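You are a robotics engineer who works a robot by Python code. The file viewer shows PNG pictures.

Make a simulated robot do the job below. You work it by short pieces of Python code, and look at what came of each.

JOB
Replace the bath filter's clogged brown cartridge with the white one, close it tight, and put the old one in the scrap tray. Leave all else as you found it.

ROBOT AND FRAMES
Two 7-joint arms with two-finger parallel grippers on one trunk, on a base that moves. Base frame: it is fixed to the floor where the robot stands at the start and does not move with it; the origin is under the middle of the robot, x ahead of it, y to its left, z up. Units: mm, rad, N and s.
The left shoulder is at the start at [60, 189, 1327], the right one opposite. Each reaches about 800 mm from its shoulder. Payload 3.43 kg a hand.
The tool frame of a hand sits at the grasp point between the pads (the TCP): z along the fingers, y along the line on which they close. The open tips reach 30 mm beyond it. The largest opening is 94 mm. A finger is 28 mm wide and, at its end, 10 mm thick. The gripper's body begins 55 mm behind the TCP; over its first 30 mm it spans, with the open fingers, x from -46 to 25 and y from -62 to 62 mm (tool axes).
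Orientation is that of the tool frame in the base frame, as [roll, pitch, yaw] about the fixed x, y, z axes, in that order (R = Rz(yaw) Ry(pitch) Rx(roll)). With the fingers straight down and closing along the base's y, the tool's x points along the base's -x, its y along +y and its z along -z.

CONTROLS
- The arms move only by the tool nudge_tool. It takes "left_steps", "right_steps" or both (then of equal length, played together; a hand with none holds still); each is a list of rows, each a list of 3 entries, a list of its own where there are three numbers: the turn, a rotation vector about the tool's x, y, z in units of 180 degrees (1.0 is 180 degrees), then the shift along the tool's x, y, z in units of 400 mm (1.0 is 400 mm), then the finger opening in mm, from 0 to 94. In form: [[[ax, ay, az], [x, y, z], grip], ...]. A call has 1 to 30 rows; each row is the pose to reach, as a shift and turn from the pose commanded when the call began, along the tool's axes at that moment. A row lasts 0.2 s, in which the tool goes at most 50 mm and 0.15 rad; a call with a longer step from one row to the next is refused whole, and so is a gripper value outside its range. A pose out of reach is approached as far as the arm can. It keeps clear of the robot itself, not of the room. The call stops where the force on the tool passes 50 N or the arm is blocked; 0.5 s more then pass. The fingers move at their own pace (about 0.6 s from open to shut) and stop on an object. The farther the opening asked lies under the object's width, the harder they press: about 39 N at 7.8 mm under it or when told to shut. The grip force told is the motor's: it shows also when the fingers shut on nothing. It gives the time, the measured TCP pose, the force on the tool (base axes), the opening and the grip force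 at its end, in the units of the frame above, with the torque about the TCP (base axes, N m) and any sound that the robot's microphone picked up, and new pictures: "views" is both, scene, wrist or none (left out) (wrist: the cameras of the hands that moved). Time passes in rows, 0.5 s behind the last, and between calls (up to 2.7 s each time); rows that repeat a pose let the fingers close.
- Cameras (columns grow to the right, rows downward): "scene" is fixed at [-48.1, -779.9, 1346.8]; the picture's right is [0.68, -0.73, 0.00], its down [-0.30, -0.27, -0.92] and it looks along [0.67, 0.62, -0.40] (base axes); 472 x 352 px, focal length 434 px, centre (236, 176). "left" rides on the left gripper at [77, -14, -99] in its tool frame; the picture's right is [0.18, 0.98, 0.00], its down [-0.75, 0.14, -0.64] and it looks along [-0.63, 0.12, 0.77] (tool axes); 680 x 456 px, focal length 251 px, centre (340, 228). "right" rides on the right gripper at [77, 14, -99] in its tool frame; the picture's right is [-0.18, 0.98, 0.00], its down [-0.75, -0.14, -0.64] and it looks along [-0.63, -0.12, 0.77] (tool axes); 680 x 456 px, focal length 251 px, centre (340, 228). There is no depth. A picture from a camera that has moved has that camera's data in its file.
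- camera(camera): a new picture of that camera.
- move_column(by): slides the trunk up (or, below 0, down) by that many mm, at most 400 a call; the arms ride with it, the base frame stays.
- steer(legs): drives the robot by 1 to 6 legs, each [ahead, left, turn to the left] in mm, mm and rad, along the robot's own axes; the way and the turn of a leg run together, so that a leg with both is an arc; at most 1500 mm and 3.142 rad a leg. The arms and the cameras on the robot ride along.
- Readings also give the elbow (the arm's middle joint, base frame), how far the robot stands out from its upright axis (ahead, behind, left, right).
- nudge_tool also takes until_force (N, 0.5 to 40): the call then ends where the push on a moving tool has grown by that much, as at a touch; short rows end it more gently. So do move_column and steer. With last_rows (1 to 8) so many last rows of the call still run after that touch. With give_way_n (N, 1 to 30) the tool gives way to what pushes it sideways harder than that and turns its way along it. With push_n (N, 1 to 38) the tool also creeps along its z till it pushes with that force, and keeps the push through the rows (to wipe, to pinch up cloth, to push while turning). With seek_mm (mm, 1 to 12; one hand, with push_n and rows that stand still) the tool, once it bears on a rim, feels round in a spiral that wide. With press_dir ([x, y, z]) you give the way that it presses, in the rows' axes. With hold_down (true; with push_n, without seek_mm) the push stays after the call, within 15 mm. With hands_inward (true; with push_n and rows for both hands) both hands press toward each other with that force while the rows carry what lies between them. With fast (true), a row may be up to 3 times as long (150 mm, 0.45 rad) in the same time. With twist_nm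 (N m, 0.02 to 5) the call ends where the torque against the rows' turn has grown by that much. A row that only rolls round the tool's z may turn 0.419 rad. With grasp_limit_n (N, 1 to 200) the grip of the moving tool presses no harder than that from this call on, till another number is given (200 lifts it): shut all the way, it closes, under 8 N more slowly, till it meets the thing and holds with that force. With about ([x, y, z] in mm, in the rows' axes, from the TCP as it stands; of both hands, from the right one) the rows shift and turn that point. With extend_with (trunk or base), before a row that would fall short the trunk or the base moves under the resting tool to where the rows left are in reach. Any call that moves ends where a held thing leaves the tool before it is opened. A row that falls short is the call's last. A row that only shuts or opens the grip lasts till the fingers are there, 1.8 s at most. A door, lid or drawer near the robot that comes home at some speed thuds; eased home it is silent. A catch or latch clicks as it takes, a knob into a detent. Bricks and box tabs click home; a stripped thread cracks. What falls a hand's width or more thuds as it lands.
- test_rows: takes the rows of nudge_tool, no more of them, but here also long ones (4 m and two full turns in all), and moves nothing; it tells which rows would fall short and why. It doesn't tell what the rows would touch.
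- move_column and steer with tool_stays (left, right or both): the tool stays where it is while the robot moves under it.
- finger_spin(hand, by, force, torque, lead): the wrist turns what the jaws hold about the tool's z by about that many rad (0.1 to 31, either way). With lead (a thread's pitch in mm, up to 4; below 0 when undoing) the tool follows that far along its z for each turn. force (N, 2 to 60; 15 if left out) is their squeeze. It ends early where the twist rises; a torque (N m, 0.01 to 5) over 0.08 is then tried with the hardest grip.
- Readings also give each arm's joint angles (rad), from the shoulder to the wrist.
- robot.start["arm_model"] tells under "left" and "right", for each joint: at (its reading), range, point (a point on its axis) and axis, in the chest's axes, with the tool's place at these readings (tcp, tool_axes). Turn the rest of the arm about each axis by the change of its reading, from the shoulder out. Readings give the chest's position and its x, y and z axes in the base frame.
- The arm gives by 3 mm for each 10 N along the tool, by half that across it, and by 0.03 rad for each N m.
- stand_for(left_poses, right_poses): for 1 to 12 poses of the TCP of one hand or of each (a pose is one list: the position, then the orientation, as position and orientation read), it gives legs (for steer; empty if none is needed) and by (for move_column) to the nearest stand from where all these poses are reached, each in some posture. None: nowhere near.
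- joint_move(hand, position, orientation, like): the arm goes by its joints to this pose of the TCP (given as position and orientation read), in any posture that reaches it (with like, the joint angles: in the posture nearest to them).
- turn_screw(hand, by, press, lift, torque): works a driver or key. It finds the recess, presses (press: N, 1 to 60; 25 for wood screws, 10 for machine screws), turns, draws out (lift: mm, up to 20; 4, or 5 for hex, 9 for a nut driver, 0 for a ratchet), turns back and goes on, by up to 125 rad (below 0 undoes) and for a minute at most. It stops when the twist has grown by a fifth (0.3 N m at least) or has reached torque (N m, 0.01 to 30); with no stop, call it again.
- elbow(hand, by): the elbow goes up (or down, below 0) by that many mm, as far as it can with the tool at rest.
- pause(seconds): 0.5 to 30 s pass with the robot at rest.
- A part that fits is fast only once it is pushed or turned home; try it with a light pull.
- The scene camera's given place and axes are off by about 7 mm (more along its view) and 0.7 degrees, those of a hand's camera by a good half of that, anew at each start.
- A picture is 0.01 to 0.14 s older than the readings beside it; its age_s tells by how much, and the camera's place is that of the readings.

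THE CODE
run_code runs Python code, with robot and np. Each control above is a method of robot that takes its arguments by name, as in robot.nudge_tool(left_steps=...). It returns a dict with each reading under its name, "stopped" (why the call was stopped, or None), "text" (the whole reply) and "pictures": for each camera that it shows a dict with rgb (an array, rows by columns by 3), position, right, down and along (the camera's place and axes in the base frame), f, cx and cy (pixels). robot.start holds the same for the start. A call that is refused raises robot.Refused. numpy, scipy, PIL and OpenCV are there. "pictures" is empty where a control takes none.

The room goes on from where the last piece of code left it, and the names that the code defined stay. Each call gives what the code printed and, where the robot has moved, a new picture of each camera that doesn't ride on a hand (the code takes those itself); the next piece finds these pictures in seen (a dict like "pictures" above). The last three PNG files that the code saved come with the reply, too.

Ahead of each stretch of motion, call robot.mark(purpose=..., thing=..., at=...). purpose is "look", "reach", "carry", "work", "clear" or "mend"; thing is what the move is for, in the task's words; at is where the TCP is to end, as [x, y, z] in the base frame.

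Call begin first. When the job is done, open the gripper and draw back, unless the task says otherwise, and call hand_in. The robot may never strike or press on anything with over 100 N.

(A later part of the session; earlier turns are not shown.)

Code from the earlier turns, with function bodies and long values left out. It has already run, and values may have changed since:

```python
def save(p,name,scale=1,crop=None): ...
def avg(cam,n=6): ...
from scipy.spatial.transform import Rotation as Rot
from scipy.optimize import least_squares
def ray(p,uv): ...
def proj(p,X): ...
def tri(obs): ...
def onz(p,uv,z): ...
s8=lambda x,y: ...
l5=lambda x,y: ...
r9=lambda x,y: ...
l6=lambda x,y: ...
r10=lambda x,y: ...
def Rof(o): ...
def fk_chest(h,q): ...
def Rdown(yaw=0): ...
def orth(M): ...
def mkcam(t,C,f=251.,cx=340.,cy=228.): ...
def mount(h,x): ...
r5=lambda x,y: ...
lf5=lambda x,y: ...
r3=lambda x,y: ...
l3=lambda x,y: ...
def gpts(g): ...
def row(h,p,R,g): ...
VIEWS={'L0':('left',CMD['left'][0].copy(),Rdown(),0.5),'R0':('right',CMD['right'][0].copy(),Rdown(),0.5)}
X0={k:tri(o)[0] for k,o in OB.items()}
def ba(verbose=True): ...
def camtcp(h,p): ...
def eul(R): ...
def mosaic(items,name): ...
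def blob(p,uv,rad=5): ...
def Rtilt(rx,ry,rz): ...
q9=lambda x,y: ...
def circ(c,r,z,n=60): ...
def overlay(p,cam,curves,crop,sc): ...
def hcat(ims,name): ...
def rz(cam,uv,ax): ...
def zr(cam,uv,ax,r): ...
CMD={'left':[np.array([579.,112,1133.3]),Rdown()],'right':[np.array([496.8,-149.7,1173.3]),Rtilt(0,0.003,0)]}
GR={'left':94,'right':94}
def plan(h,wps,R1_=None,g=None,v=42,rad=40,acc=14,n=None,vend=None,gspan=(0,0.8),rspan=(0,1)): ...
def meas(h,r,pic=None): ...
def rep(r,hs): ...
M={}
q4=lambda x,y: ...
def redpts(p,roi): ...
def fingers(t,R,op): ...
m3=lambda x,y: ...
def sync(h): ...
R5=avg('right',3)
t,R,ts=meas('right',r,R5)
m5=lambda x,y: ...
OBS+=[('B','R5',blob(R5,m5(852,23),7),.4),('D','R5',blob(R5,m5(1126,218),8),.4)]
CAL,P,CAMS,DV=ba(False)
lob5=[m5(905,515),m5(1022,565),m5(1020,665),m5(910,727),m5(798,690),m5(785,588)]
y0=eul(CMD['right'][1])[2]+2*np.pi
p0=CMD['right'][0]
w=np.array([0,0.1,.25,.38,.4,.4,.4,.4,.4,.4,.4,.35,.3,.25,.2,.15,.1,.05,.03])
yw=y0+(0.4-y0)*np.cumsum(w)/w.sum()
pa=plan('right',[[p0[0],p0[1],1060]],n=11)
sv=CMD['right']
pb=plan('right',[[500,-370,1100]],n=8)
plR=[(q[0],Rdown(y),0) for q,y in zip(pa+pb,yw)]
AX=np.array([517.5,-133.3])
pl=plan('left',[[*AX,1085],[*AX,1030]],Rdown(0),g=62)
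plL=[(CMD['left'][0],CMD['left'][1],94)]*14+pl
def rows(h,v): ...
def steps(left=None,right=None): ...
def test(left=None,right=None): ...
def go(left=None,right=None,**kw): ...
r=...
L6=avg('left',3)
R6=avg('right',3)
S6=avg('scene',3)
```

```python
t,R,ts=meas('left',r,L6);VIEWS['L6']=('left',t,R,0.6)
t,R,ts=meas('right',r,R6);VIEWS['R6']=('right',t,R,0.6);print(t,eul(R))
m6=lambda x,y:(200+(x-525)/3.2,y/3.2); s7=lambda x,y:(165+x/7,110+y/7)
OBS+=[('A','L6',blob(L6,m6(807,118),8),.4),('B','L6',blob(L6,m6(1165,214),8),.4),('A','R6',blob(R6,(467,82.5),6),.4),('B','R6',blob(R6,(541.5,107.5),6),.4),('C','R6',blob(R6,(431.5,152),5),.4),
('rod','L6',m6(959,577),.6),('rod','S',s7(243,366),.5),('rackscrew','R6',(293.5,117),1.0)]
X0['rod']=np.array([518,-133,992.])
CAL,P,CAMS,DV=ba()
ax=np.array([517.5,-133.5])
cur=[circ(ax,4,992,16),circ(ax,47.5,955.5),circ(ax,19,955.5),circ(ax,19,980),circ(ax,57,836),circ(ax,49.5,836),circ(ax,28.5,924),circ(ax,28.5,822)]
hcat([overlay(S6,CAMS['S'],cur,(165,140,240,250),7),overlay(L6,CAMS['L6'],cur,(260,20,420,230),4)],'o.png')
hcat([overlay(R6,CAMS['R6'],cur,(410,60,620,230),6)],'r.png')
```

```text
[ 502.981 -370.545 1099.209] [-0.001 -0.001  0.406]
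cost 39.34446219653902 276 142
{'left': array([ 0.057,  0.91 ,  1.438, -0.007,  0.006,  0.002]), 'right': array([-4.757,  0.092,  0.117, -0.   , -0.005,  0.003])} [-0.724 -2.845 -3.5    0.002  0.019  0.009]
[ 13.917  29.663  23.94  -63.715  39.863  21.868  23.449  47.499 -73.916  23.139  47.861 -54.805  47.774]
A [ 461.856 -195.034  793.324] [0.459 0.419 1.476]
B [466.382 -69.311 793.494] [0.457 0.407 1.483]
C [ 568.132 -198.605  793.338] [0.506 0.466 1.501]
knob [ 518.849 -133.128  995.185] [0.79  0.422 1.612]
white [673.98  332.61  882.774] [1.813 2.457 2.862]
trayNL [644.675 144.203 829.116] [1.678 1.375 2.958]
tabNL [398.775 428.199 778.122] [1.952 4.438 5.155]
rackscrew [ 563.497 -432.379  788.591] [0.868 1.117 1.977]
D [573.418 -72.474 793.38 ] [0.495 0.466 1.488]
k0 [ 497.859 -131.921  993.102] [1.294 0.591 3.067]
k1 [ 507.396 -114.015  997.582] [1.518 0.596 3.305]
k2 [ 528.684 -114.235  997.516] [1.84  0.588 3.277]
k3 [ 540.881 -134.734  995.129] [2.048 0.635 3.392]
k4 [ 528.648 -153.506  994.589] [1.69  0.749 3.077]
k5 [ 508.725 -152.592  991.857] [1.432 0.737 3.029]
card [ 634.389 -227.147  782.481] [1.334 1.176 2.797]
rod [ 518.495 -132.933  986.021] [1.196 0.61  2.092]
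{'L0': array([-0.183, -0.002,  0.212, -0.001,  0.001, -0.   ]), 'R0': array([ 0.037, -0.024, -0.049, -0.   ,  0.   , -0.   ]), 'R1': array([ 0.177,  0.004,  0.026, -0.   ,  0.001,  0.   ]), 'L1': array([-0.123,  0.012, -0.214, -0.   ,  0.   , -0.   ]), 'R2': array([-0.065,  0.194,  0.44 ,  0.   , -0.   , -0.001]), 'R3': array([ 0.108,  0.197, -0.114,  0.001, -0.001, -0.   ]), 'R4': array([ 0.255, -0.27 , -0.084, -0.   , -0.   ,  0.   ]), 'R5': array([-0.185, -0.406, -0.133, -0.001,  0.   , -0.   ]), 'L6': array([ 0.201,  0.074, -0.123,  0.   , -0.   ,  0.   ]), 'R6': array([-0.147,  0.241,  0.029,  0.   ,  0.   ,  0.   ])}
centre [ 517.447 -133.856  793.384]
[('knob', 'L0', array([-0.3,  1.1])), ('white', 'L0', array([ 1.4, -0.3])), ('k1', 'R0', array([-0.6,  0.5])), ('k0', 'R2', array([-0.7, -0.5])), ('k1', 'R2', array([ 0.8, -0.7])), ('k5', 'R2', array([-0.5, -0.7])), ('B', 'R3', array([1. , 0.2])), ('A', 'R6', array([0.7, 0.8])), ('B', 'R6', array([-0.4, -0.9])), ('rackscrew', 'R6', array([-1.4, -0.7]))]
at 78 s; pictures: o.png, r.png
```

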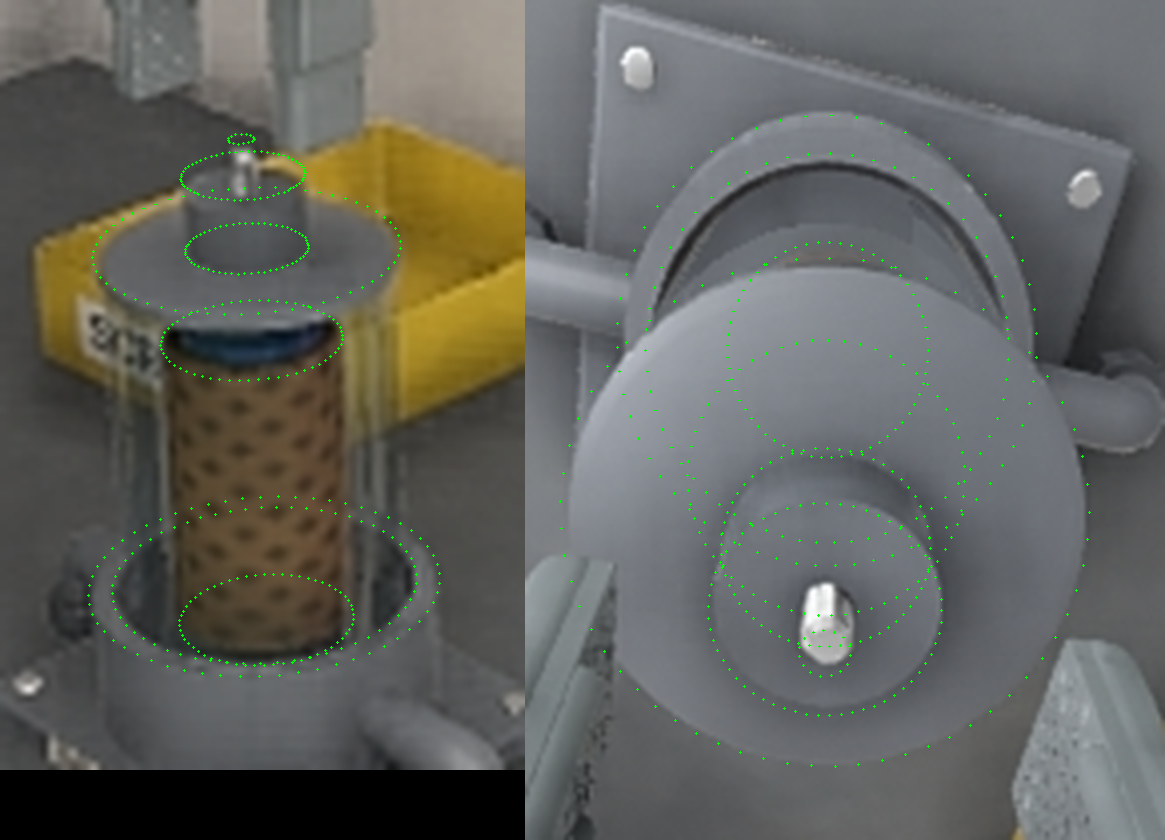

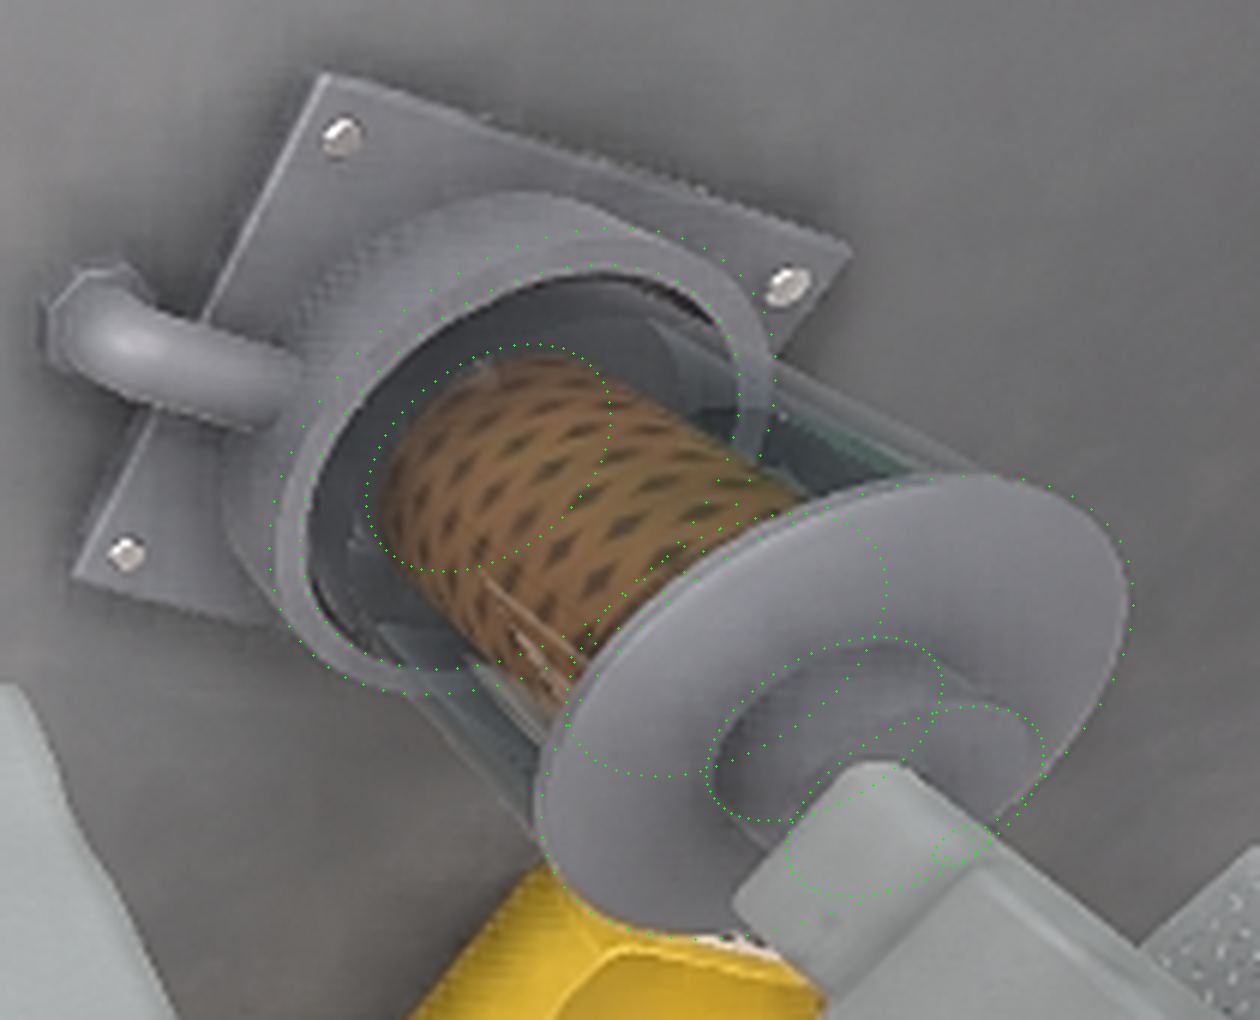

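```python
CMD['left']=[np.array([517.9,-132.5,1030.7]),Rtilt(0.0015,0.004,0.002)]
AX=np.array([517.9,-133.2])
def hold(pl,g=None,n=1): return pl+[(pl[-1][0],pl[-1][1],pl[-1][2] if g is None else g)]*n
robot.mark(purpose='reach',thing='clear housing of the bath filter',at=[*AX,987.5])
r=go(left=hold(hold(plan('left',[[*AX,987.5]],Rdown(0),g=48)),0))
H_GRIP=(M['left'][0].copy(),M['left'][1].copy());L7=avg('left',3);R7=avg('right',3);S7=avg('scene',3)
if r['stopped'] is None and 32<r['left_opening']<40 and np.linalg.norm(r['left_ft_force'])<10:
    robot.mark(purpose='carry',thing='clear housing of the bath filter',at=[*AX,1180])
    pl=plan('left',[[*AX,1180]],v=25)
    if test(pl): r=go(left=pl)
L8=avg('left',3);R8=avg('right',3);S8=avg('scene',3)
mosaic([(S8,(150,40,250,270),4.4),(L8,(200,0,460,320),3.2)],'o.png');save(R8,'r.png',4,(380,40,680,300))
```

```text
t 80.3 stopped: None chest [181.0, -2.1, 1329.8] [-901.0, 89.0]
  > left_mean force: [-0.23, 0.25, -0.29]
  > right_mean force: [0.09, 0.04, -0.16]
  > left joints allow a turn about the tool's z of: [3.84, -2.094]
left cmd [ 517.9 -133.2  987.5] [-0.  0.  0.] meas [ 515.7 -131.9  987.5] [-0.003 -0.001 -0.002] spread [0.5 0.7 1. ]
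   F [0.0, -0.1, -2.1] M [0.0, 0.03, 0.02] open 37.4 grip 39.3 q [-0.857, 0.904, 0.431, 1.421, 0.005, 0.38, 0.85]
every row is in reach
t 82.7 stopped: None chest [180.8, -1.8, 1329.8] [-901.0, 89.0]
  > left joints allow a turn about the tool's z of: [3.84, -2.094]
left cmd [ 517.9 -133.2 1180. ] [-0.  0.  0.] meas [ 515.7 -133.4 1181.9] [-0.002 -0.001 -0.002] spread [0.6 0.4 0.9]
   F [-0.5, 0.7, -2.9] M [-0.02, -0.02, 0.01] open 37.4 grip 39.6 q [-0.86, 0.483, 0.297, 1.597, 0.003, 0.761, 0.855]
at 83 s; pictures: scene, o.png, r.png
```

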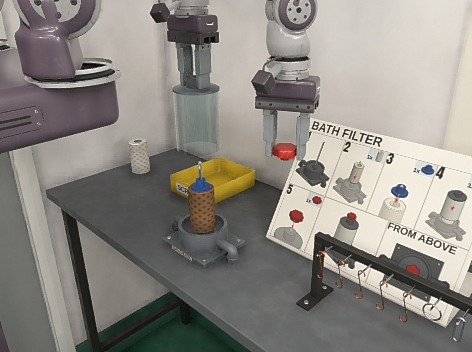

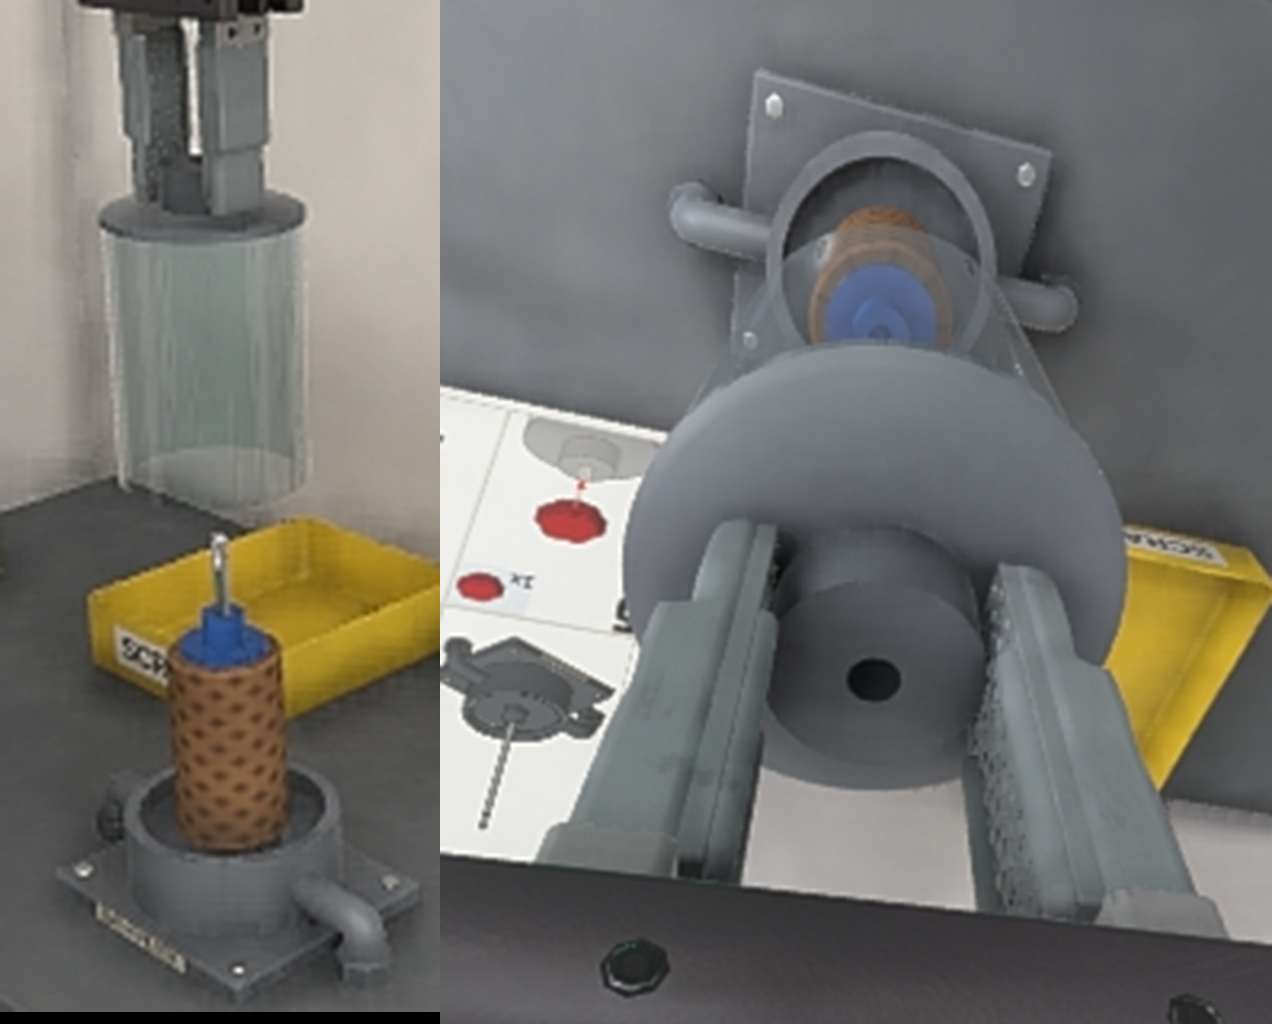

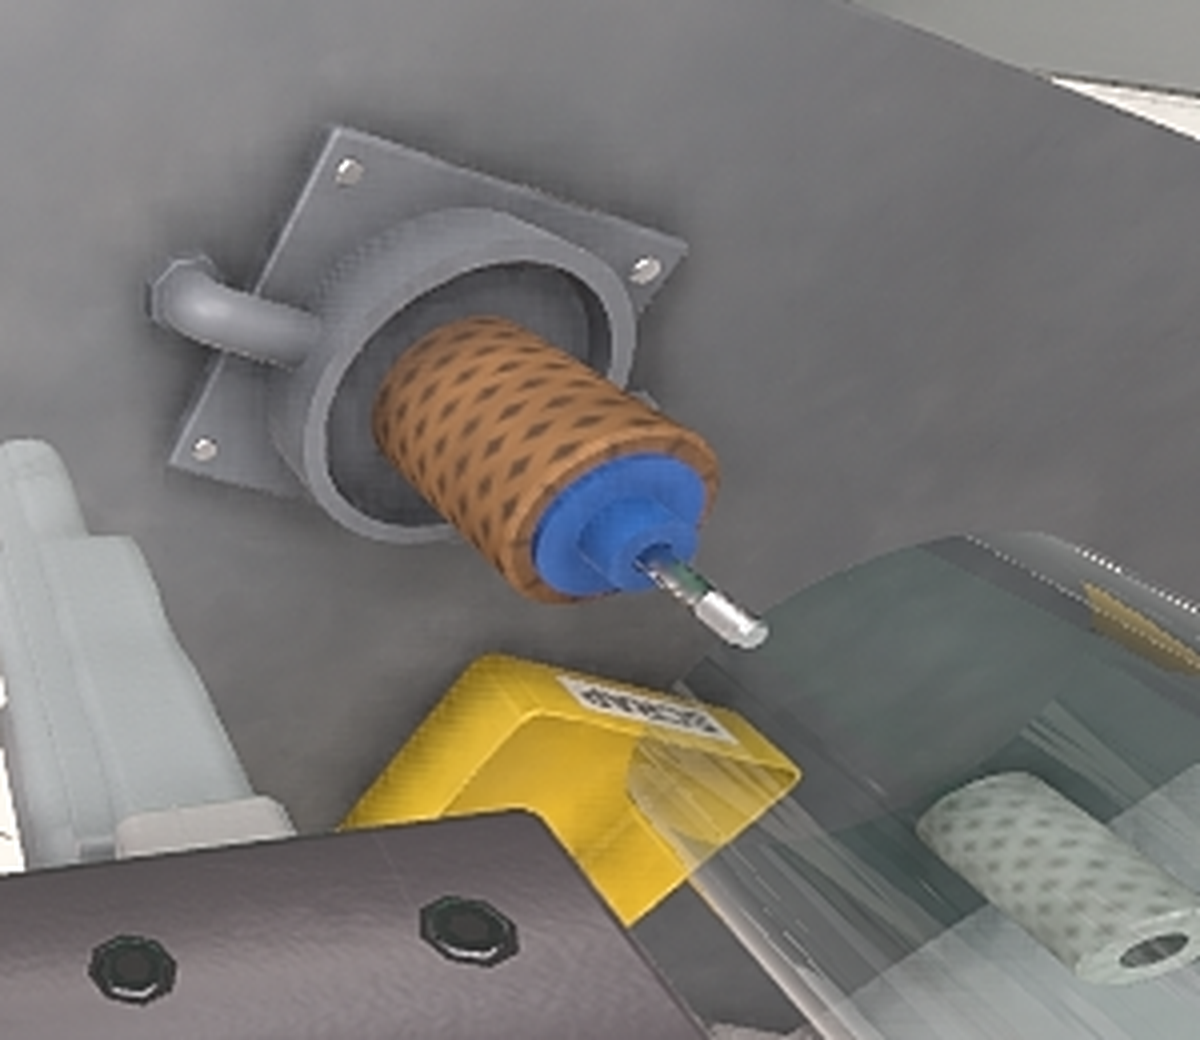

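```python
s44=lambda x,y:(150+x/4.4,40+y/4.4)
print('housing bottom',rz(CAMS['S'],s44(118,482),AX),rz(CAMS['S'],s44(311,471),AX),zr(CAMS['S'],s44(220,506),AX,47))
print('cap',rz(CAMS['S'],s44(202,613),AX),rz(CAMS['S'],s44(243,610),AX),zr(CAMS['S'],s44(225,651),AX,11),zr(CAMS['S'],s44(227,670),AX,23))
HP=np.array([505.,180])
robot.mark(purpose='carry',thing='clear housing of the bath filter',at=[*HP,948])
pl=plan('left',[[512,10,1180],[*HP,1060],[*HP,962]],rad=70,v=46)
if test(pl):
    r=go(left=pl)
    if r['stopped'] is None:
        r=go(left=plan('left',[[*HP,940]],v=2.5),until_force=3)
L9=avg('left',3);S9=avg('scene',3)
mosaic([(S9,(60,90,260,270),4),(L9,(200,0,460,320),2.4)],'o.png')
```

```text
housing bottom (np.float64(46.2), np.float64(1018.7)) (np.float64(46.0), np.float64(1019.6)) 1021.5
cap (np.float64(10.0), np.float64(946.7)) (np.float64(10.2), np.float64(947.1)) 930.4 925.9
every row is in reach
t 85.7 stopped: None chest [181.5, -0.8, 1328.5] [-901.0, 89.0]
  > left joints allow a turn about the tool's z of: [5.76, -2.967]
left cmd [505. 180. 962.] [-0.  0.  0.] meas [505.5 180.2 963.5] [ 0.    -0.002 -0.003] spread [0.5 0.6 0.6]
   F [-0.2, 0.5, -2.1] M [0.02, 0.01, -0.02] open 37.3 grip 38.8 q [-0.03, 0.719, 0.675, 1.881, -0.003, -0.136, 0.028]
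t 88.5 stopped: stopped in row 11 (left hand): the force on the tool changed by as much as was asked; the commanded pose now lies on the row's line, as far along as the tool got chest [181.7, -0.9, 1328.5] [-901.0, 89.0]
  > left joints allow a turn about the tool's z of: [2.967, -2.967]
  > stopped in row 11 (left hand): the force on the tool changed by as much as was asked; the commanded pose now lies on the row's line, as far along as the tool got
left cmd [505. 180. 940.] [-0.  0.  0.] meas [504.3 180.4 942. ] [-0.003 -0.002 -0.004] spread [0.4 0.2 0.5]
   F [0.1, -0.2, -2.7] M [0.01, 0.01, 0.02] open 37.3 grip 38.8 q [-0.028, 0.791, 0.691, 1.824, -0.023, -0.168, 0.047]
at 89 s; pictures: scene, o.png
```

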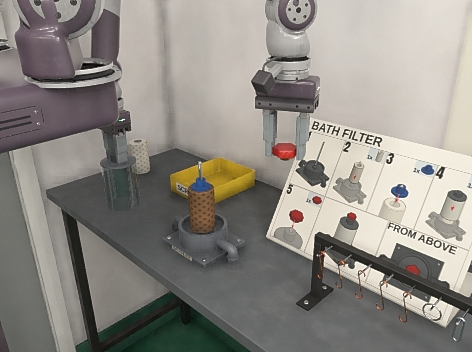

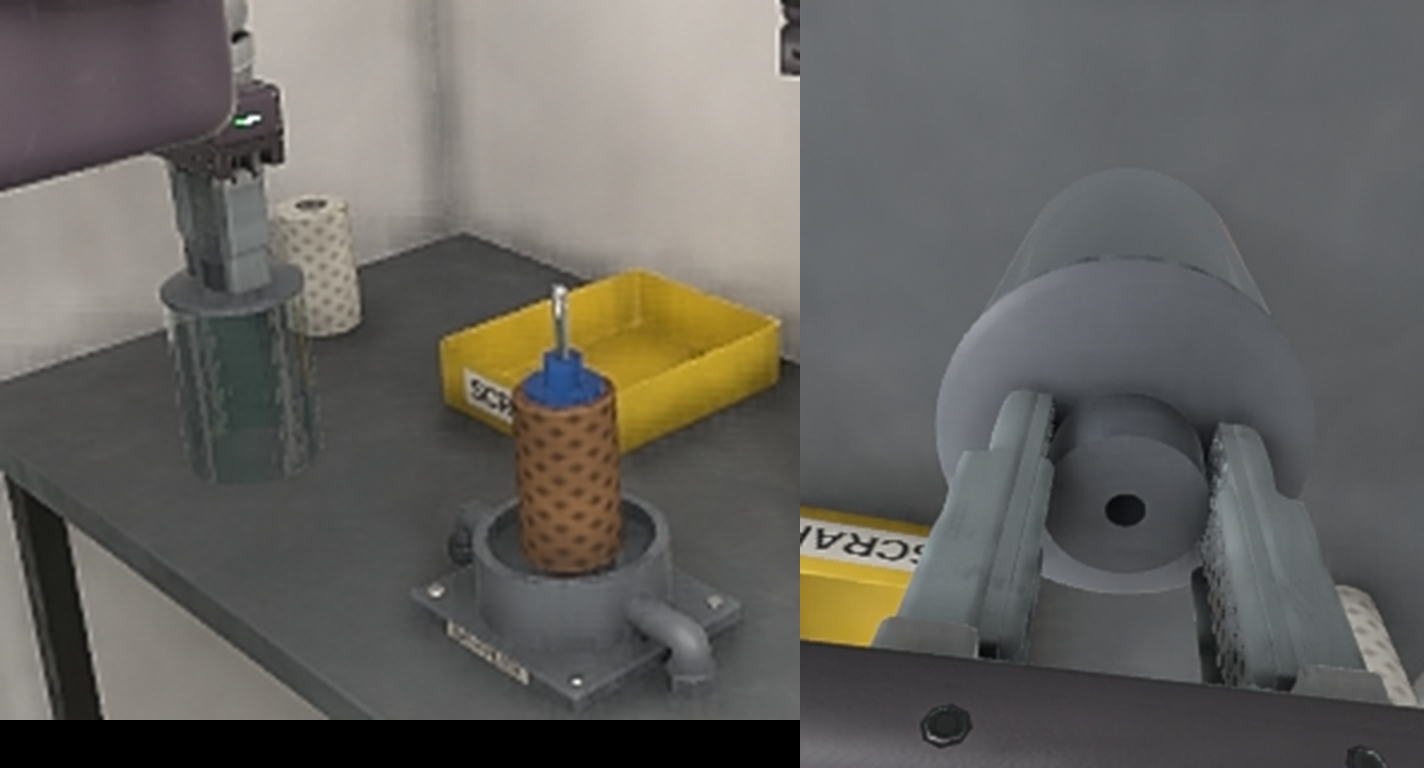

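```python
H_TAB=(M['left'][0].copy(),M['left'][1].copy())
CMD['left'][0][2]=941.0
robot.mark(purpose='clear',thing='clear housing of the bath filter',at=[*HP,941])
r=go(left=[(CMD['left'][0]-[0,0,0.3],CMD['left'][1],54)])
L10=avg('left',3)
robot.mark(purpose='reach',thing='blue cap on the cartridge',at=[*AX,962])
CMD['left'][1]=Rtilt(-0.0015,-0.0015,-0.003)
pl=plan('left',[[*HP,1045],[*AX,1050],[*AX,985]],Rdown(0),g=44,rad=[60,25],gspan=(0.3,0.7))
if test(pl): r=go(left=pl)
L11=avg('left',3);S11=avg('scene',3);R11=avg('right',3)
def camof(h,t,R):
    m,C=mount(h,CAL[h]);return mkcam(t+R@m,R@C)
def pnp(h,pic,t,R,keys='AB',show=True):
    c=camof(h,t,R);uv={k:blob(pic,proj(c,P[k]),8) for k in keys}
    def res(x):
        c=camof(h,t+x[:3],Rot.from_rotvec(x[3:]).as_matrix()@R)
        return np.r_[np.concatenate([(proj(c,P[k])-uv[k])/0.3 for k in keys]),x[:3]/0.7,x[3:]/0.0015]
    s=least_squares(res,np.zeros(6),x_scale='jac');x=s.x
    if show: print('pnp',t+x[:3],x[:3],x[3:],round(s.cost,1))
    return t+x[:3],Rot.from_rotvec(x[3:]).as_matrix()@R
t,R=pnp('left',L11,*M['left']);c11=camof('left',t,R)
cur=[circ(AX,4,986,16),circ(AX,10.2,947,30),circ(AX,10.2,928,30),circ(AX,23,928),circ(AX,28.5,924)]
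hcat([overlay(L11,c11,cur,(250,20,430,260),4),overlay(R11,CAMS['R6'],cur,(460,100,620,260),4)],'o.png')
mosaic([(L9,(240,40,440,300),3),(L10,(240,40,440,300),3)],'r.png')
```

```text
t 89.1 stopped: None chest [181.5, -1.0, 1328.5] [-901.0, 89.0]
  > left joints allow a turn about the tool's z of: [2.967, -2.967]
left cmd [505.  180.  940.7] [-0.  0.  0.] meas [503.5 179.2 942.2] [-0.003 -0.001 -0.003] spread [0.6 0.1 0.3]
   F [0.1, 0.5, 0.0] M [-0.03, -0.03, -0.01] open 54.5 grip 0.1 q [-0.031, 0.791, 0.691, 1.826, -0.021, -0.166, 0.049]
every row is in reach
t 92.2 stopped: None chest [180.5, -2.4, 1328.9] [-901.0, 89.0]
  > left joints allow a turn about the tool's z of: [3.84, -2.094]
left cmd [ 517.9 -133.2  985. ] [0. 0. 0.] meas [ 516.3 -132.7  987.5] [ 0.001 -0.007 -0.002] spread [0.4 0.5 0.3]
   F [0.2, 0.0, 0.6] M [-0.01, 0.03, 0.01] open 44.6 grip 0.0 q [-0.86, 0.937, 0.367, 1.459, -0.014, 0.374, 0.871]
pnp [ 516.584 -132.65   986.543] [ 0.263  0.039 -0.956] [-0.    -0.     0.002] 5.3
at 92 s; pictures: scene, o.png, r.png
```

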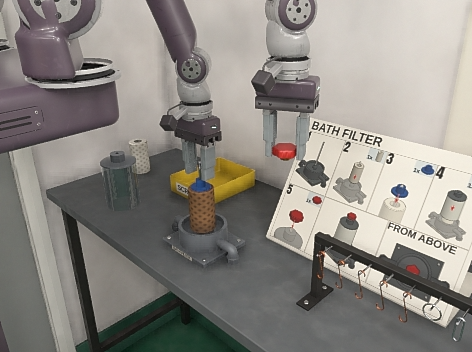

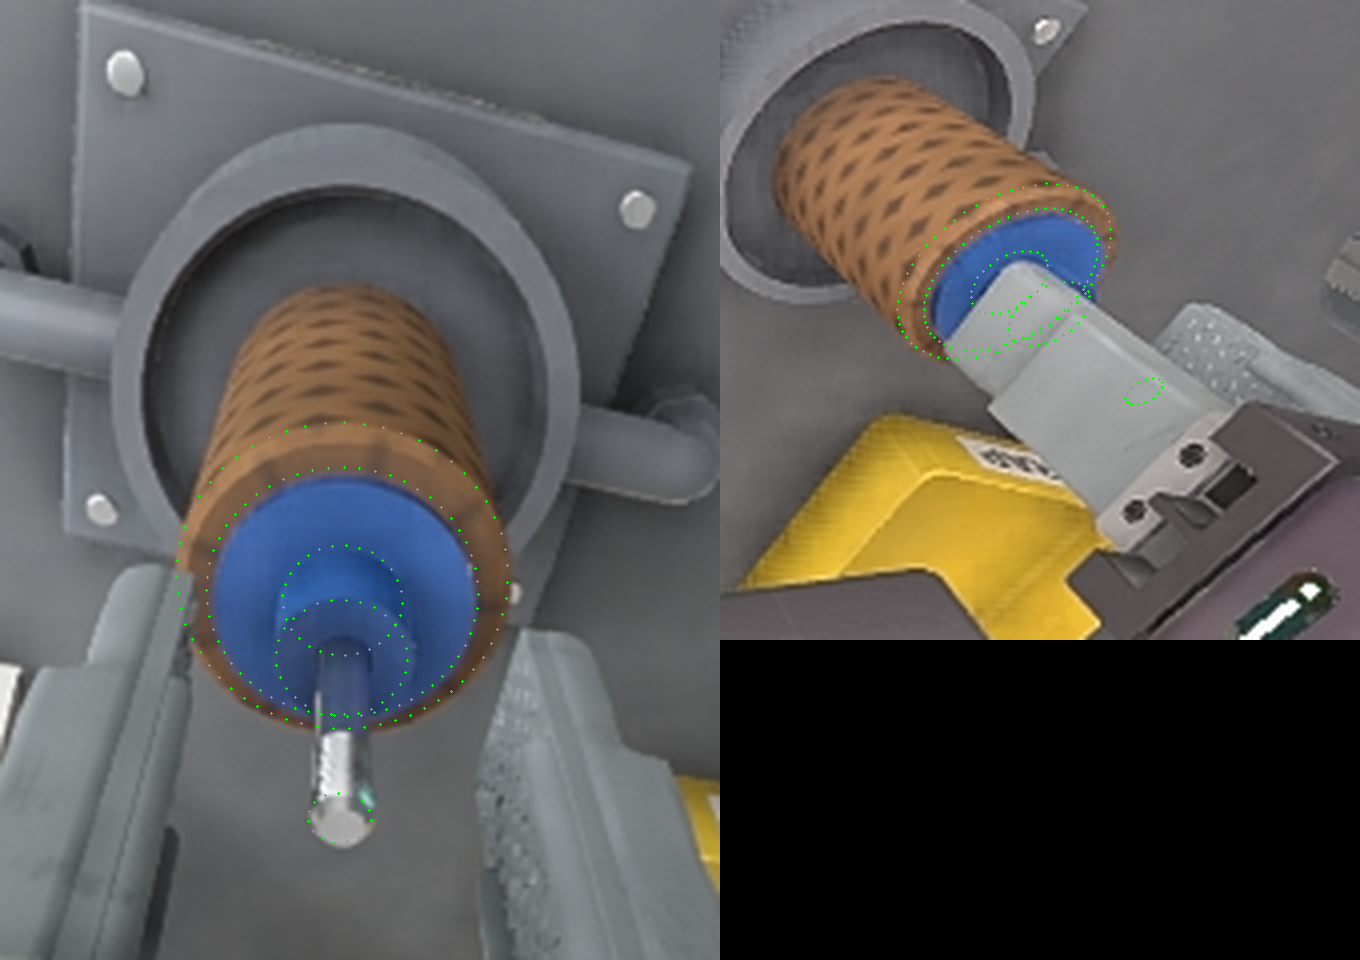

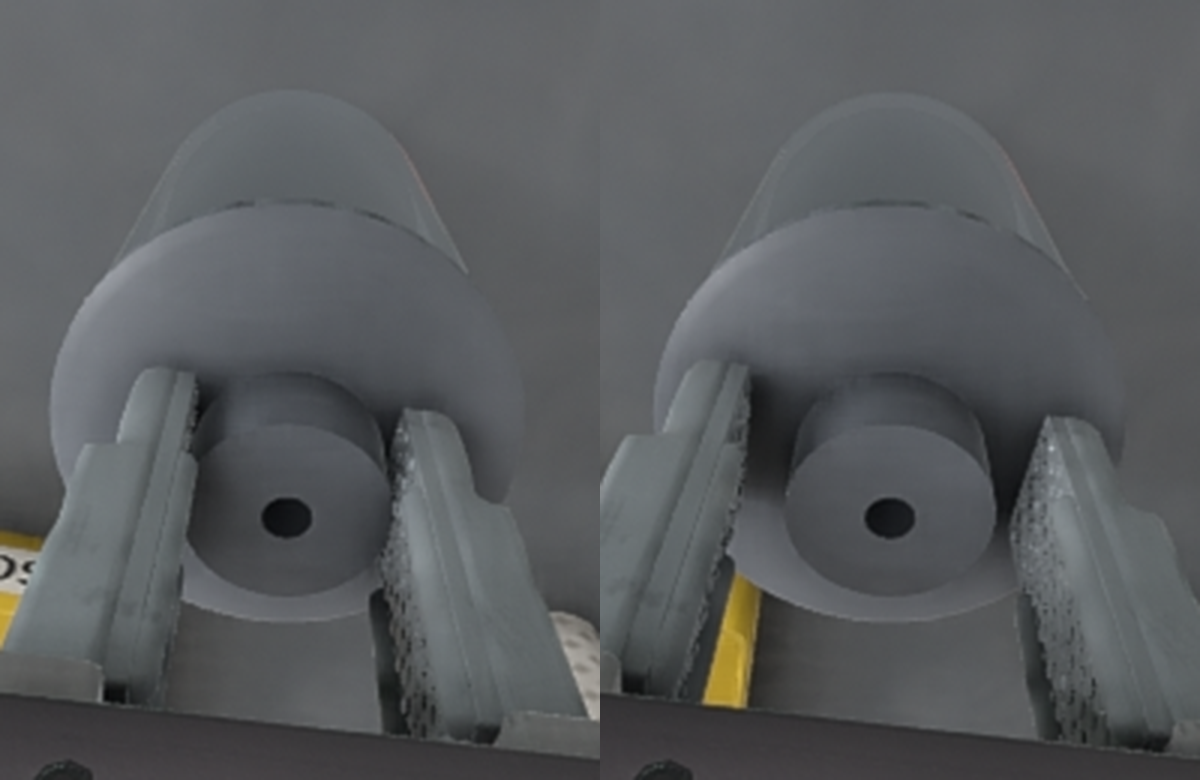

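```python
VIEWS['L11']=('left',M['left'][0].copy(),M['left'][1].copy(),0.6)
o4=lambda x,y:(250+x/4,20+y/4)
OBS+=[('A','L11',o4(126,75),.4),('B','L11',o4(638,210),.4),('C','L11',o4(101,510),.4),('rod','L11',o4(341,822),.6),('rod','R6',(380+753/4,40+634/4),.6)]
CAL,P,CAMS,DV=ba(False);print(P['rod'],DV['L11'],sum(P[k] for k in 'ABCD')/4)
CMD['left']=[np.array([516.5,-132.7,987.0]),Rtilt(0,-0.005,-0.002)]
AX=np.array([518.1,-133.0])
r=go(left=hold(hold(plan('left',[[*AX,961.5]],Rdown(0),g=30)),0))
C_GRIP=(M['left'][0].copy(),M['left'][1].copy());L12=avg('left',3);R12=avg('right',3)
if r['stopped'] is None and 16<r['left_opening']<24 and np.linalg.norm(r['left_ft_force'])<10:
    robot.mark(purpose='carry',thing='blue cap',at=[*AX,1050])
    r=go(left=plan('left',[[*AX,1050]],v=22))
L13=avg('left',3);R13=avg('right',3);S13=avg('scene',5)
mosaic([(S13,(170,110,230,200),9),(L13,(240,60,440,300),3.4)],'o.png');save(R13,'r.png',4,(420,80,680,300))
```

```text
[ 516.936 -133.332  988.217] [-0.432 -0.302  0.058 -0.001  0.001  0.   ] [ 517.522 -133.758  794.102]
t 93.6 stopped: None chest [180.4, -2.2, 1328.9] [-901.0, 89.0]
  > left_mean force: [-0.17, 0.24, 2.16]
  > right_mean force: [-0.12, 0.07, -0.23]
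  > left joints allow a turn about the tool's z of: [3.84, -2.094]
left cmd [ 518.1 -133.   961.5] [0. 0. 0.] meas [ 519.2 -133.5  961.5] [ 0.002  0.003 -0.001] spread [0.5 0.7 0.9]
   F [-0.7, 0.5, 3.3] M [-0.08, 0.01, -0.01] open 20.7 grip 39.2 q [-0.853, 1.018, 0.365, 1.396, 0.003, 0.365, 0.85]
t 95.3 stopped: None chest [180.5, -2.4, 1328.9] [-901.0, 89.0]
  > left joints allow a turn about the tool's z of: [3.84, -2.094]
left cmd [ 518.1 -133.  1050. ] [0. 0. 0.] meas [ 518.1 -134.5 1048.9] [ 0.005  0.003 -0.002] spread [0.6 0.1 0.9]
   F [0.1, 0.9, -0.6] M [0.02, 0.04, 0.02] open 20.7 grip 38.4 q [-0.857, 0.784, 0.34, 1.536, 0.002, 0.485, 0.853]
at 95 s; pictures: scene, o.png, r.png
```

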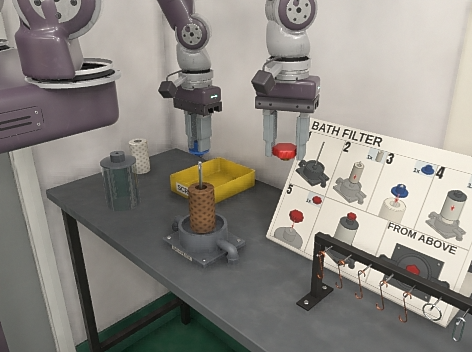

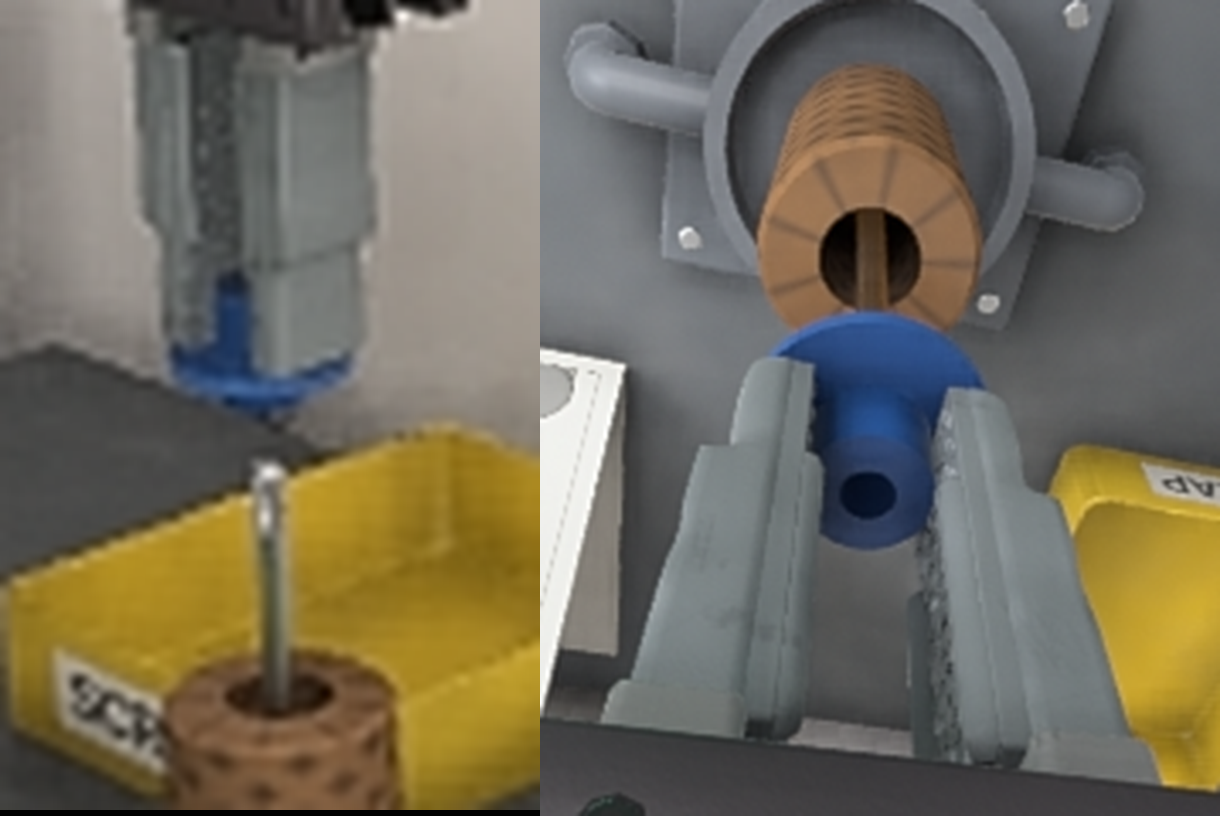

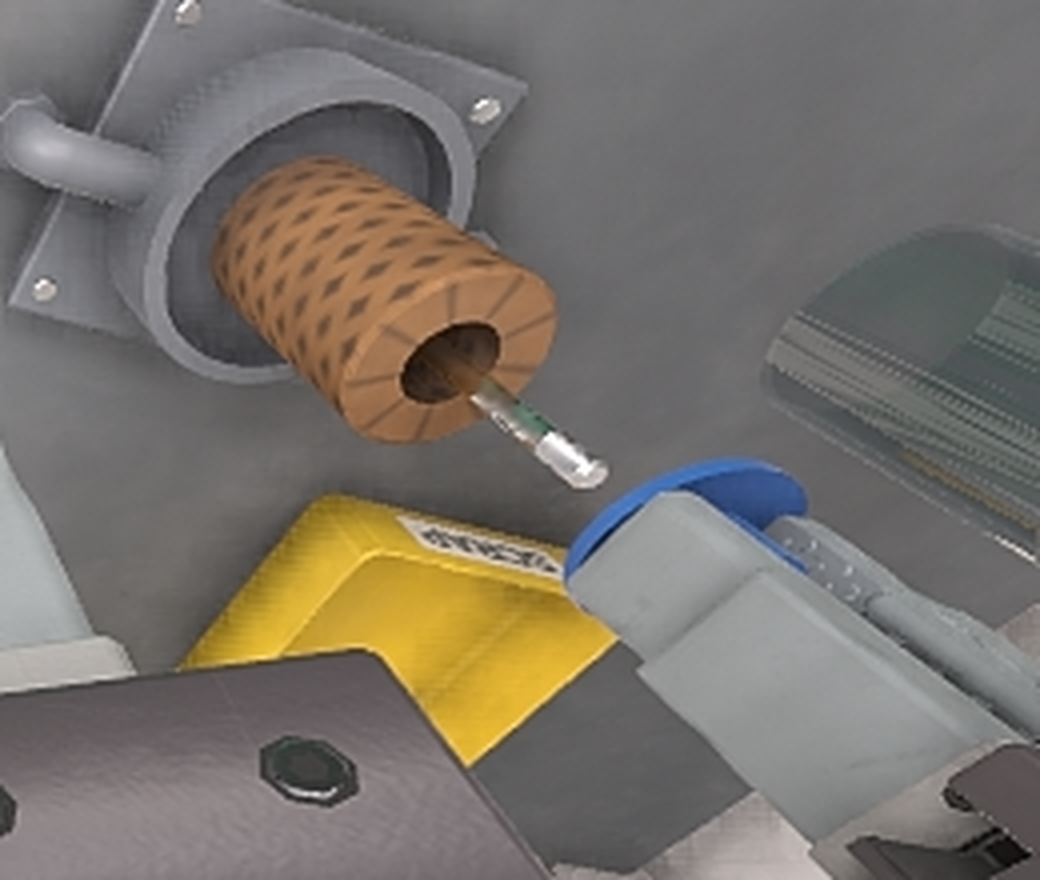

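```python
CP=np.array([510.,38])
CMD['left']=[np.array([518.5,-133.7,1049.6]),Rtilt(0.002,0.002,-0.001)]
robot.mark(purpose='carry',thing='blue cap',at=[*CP,826])
pl=plan('left',[[*CP,1050],[*CP,836]],Rdown(0),rad=90,v=46)
def touch(h,pl,**kw):
    start=CMD[h][0].copy();r=go(**{h:pl},**kw)
    import re
    m=re.search(r'stopped in row (\d+)',r['stopped'] or '')
    if m:
        i=int(m.group(1))-1;a=pl[i-1][0] if i else start;b=pl[i][0]
        f=np.clip((M[h][0][2]-a[2])/(b[2]-a[2]+1e-9),0,1);CMD[h][0]=a+f*(b-a);print('row z',a[2],b[2],'cmd',CMD[h][0])
    return r
if test(pl):
    r=go(left=pl)
    if r['stopped'] is None:
        r=touch('left',plan('left',[[*CP,818]],v=2.5),until_force=4)
L14=avg('left',3);S14=avg('scene',5);R14=avg('right',3)
mosaic([(S14,(120,160,200,240),9),(L14,(240,60,440,300),3)],'o.png')
```

```text
every row is in reach
t 97.8 stopped: None chest [180.9, -1.9, 1329.0] [-901.0, 89.0]
  > left joints allow a turn about the tool's z of: [6.283, -2.443]
left cmd [510.  38. 836.] [-0.  0.  0.] meas [509.6  36.8 835.6] [ 0.003  0.001 -0.002] spread [0.5 0.9 1. ]
   F [0.5, -0.5, 0.1] M [0.01, -0.01, -0.04] open 20.7 grip 39.2 q [-0.51, 1.26, 0.499, 1.475, 0.01, -0.093, 0.496]
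t 100.0 stopped: stopped in row 9 (left hand): the force on the tool changed by as much as was asked; the commanded pose now lies on the row's line, as far along as the tool got chest [180.2, -1.8, 1327.8] [-901.0, 89.0]
  > left joints allow a turn about the tool's z of: [6.283, -2.443]
  > stopped in row 9 (left hand): the force on the tool changed by as much as was asked; the commanded pose now lies on the row's line, as far along as the tool got
left cmd [510.  38. 818.] [-0.  0.  0.] meas [509.2  37.1 822.6] [ 0.004  0.002 -0.002] spread [0.7 0.4 0.3]
   F [-0.4, 0.0, -0.2] M [0.03, 0.01, -0.03] open 20.7 grip 39.1 q [-0.51, 1.304, 0.494, 1.435, 0.009, -0.089, 0.499]
row z 820.1951219512196 818.7317073170732 cmd [510.     38.    820.195]
at 100 s; pictures: scene, o.png
```

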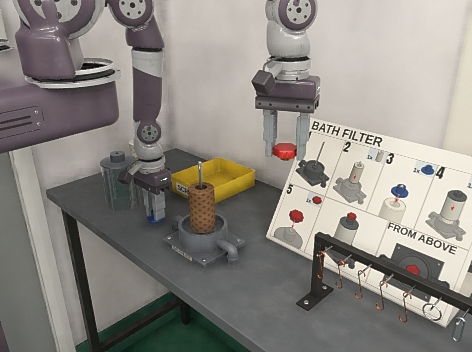

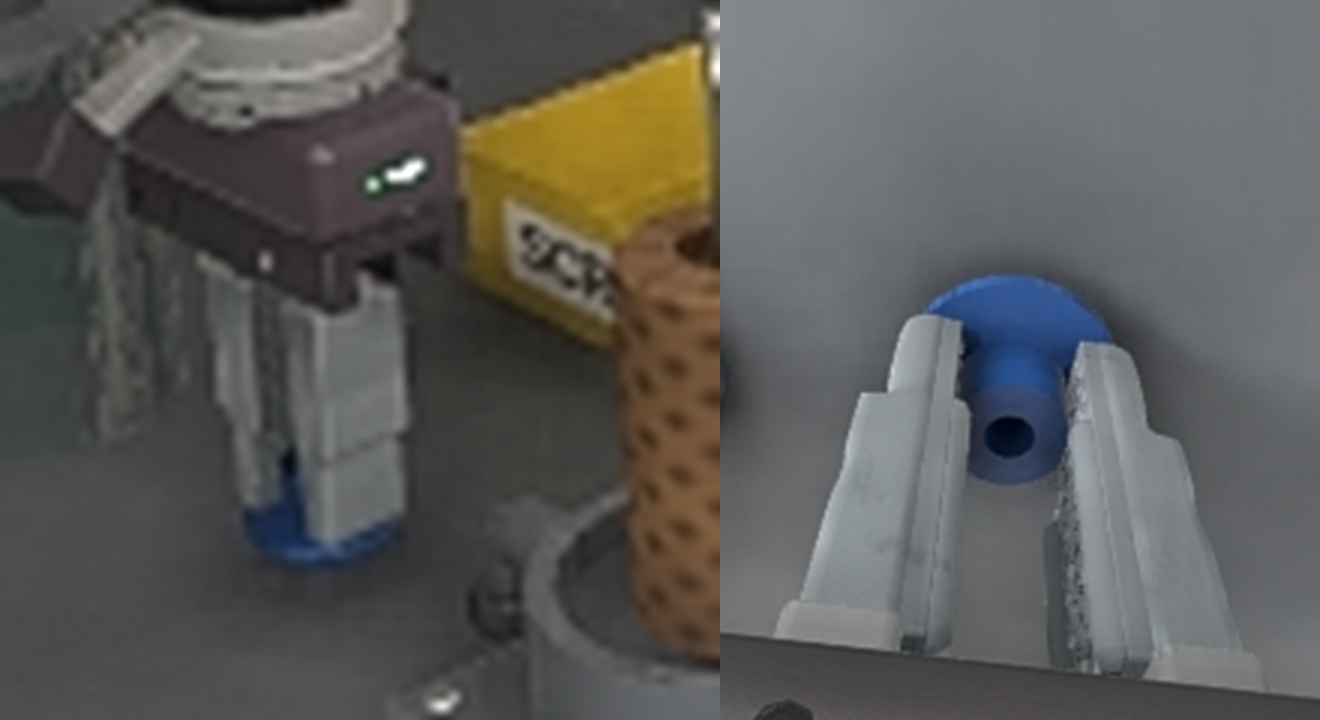

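```python
C_TAB=(M['left'][0].copy(),M['left'][1].copy())
CMD['left']=[np.array([509.4,37.0,822.5]),Rtilt(0.003,0.0015,-0.002)]
robot.mark(purpose='clear',thing='blue cap',at=[*CP,822])
r=go(left=[(CMD['left'][0]-[0,0,0.5],CMD['left'][1],40)])
L15=avg('left',3);C_REL=(M['left'][0].copy(),M['left'][1].copy())
robot.mark(purpose='reach',thing='clogged brown cartridge',at=[*AX,937])
pl=plan('left',[[509.4,37,1055],[*AX,1055],[*AX,965]],Rdown(0),g=76,rad=[90,30],gspan=(0.25,0.7),v=46)
if test(pl): r=go(left=pl)
L16=avg('left',3);S16=avg('scene',3)
t,R=pnp('left',L16,*M['left']);c=camof('left',t,R)
cur=[circ(AX,4,987,16),circ(AX,13,924,30),circ(AX,28.5,922)]
hcat([overlay(L16,c,cur,(250,20,430,290),3.5),overlay(S16,CAMS['S'],[],(120,120,250,250),7)],'o.png')
mosaic([(L14,(260,120,420,260),4),(L15,(260,120,420,260),4)],'r.png')
```

```text
t 100.8 stopped: None chest [179.9, -1.7, 1327.9] [-901.0, 89.0]
  > left joints allow a turn about the tool's z of: [6.283, -2.443]
left cmd [509.4  37.  822. ] [ 0.003  0.001 -0.002] meas [508.3  37.7 822.3] [-0.001 -0.     0.   ] spread [0.8 0.2 0.6]
   F [-0.8, 0.0, 1.4] M [0.06, 0.04, -0.01] open 39.4 grip 0.0 q [-0.508, 1.304, 0.499, 1.436, -0.01, -0.099, 0.518]
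every row is in reach
t 103.6 stopped: None chest [180.3, -2.5, 1327.5] [-901.0, 89.0]
  > left joints allow a turn about the tool's z of: [3.84, -2.094]
left cmd [ 518.1 -133.   965. ] [ 0.  0. -0.] meas [ 518.8 -133.   968.2] [-0.002 -0.     0.004] spread [0.5 0.6 0.6]
   F [0.0, -0.2, 0.4] M [0.04, 0.01, 0.0] open 75.5 grip 0.0 q [-0.852, 1.016, 0.323, 1.445, 0.005, 0.354, 0.85]
pnp [ 519.623 -132.055  967.693] [ 0.855  0.993 -0.51 ] [ 0.001 -0.001  0.002] 5.4
at 104 s; pictures: scene, o.png, r.png
```

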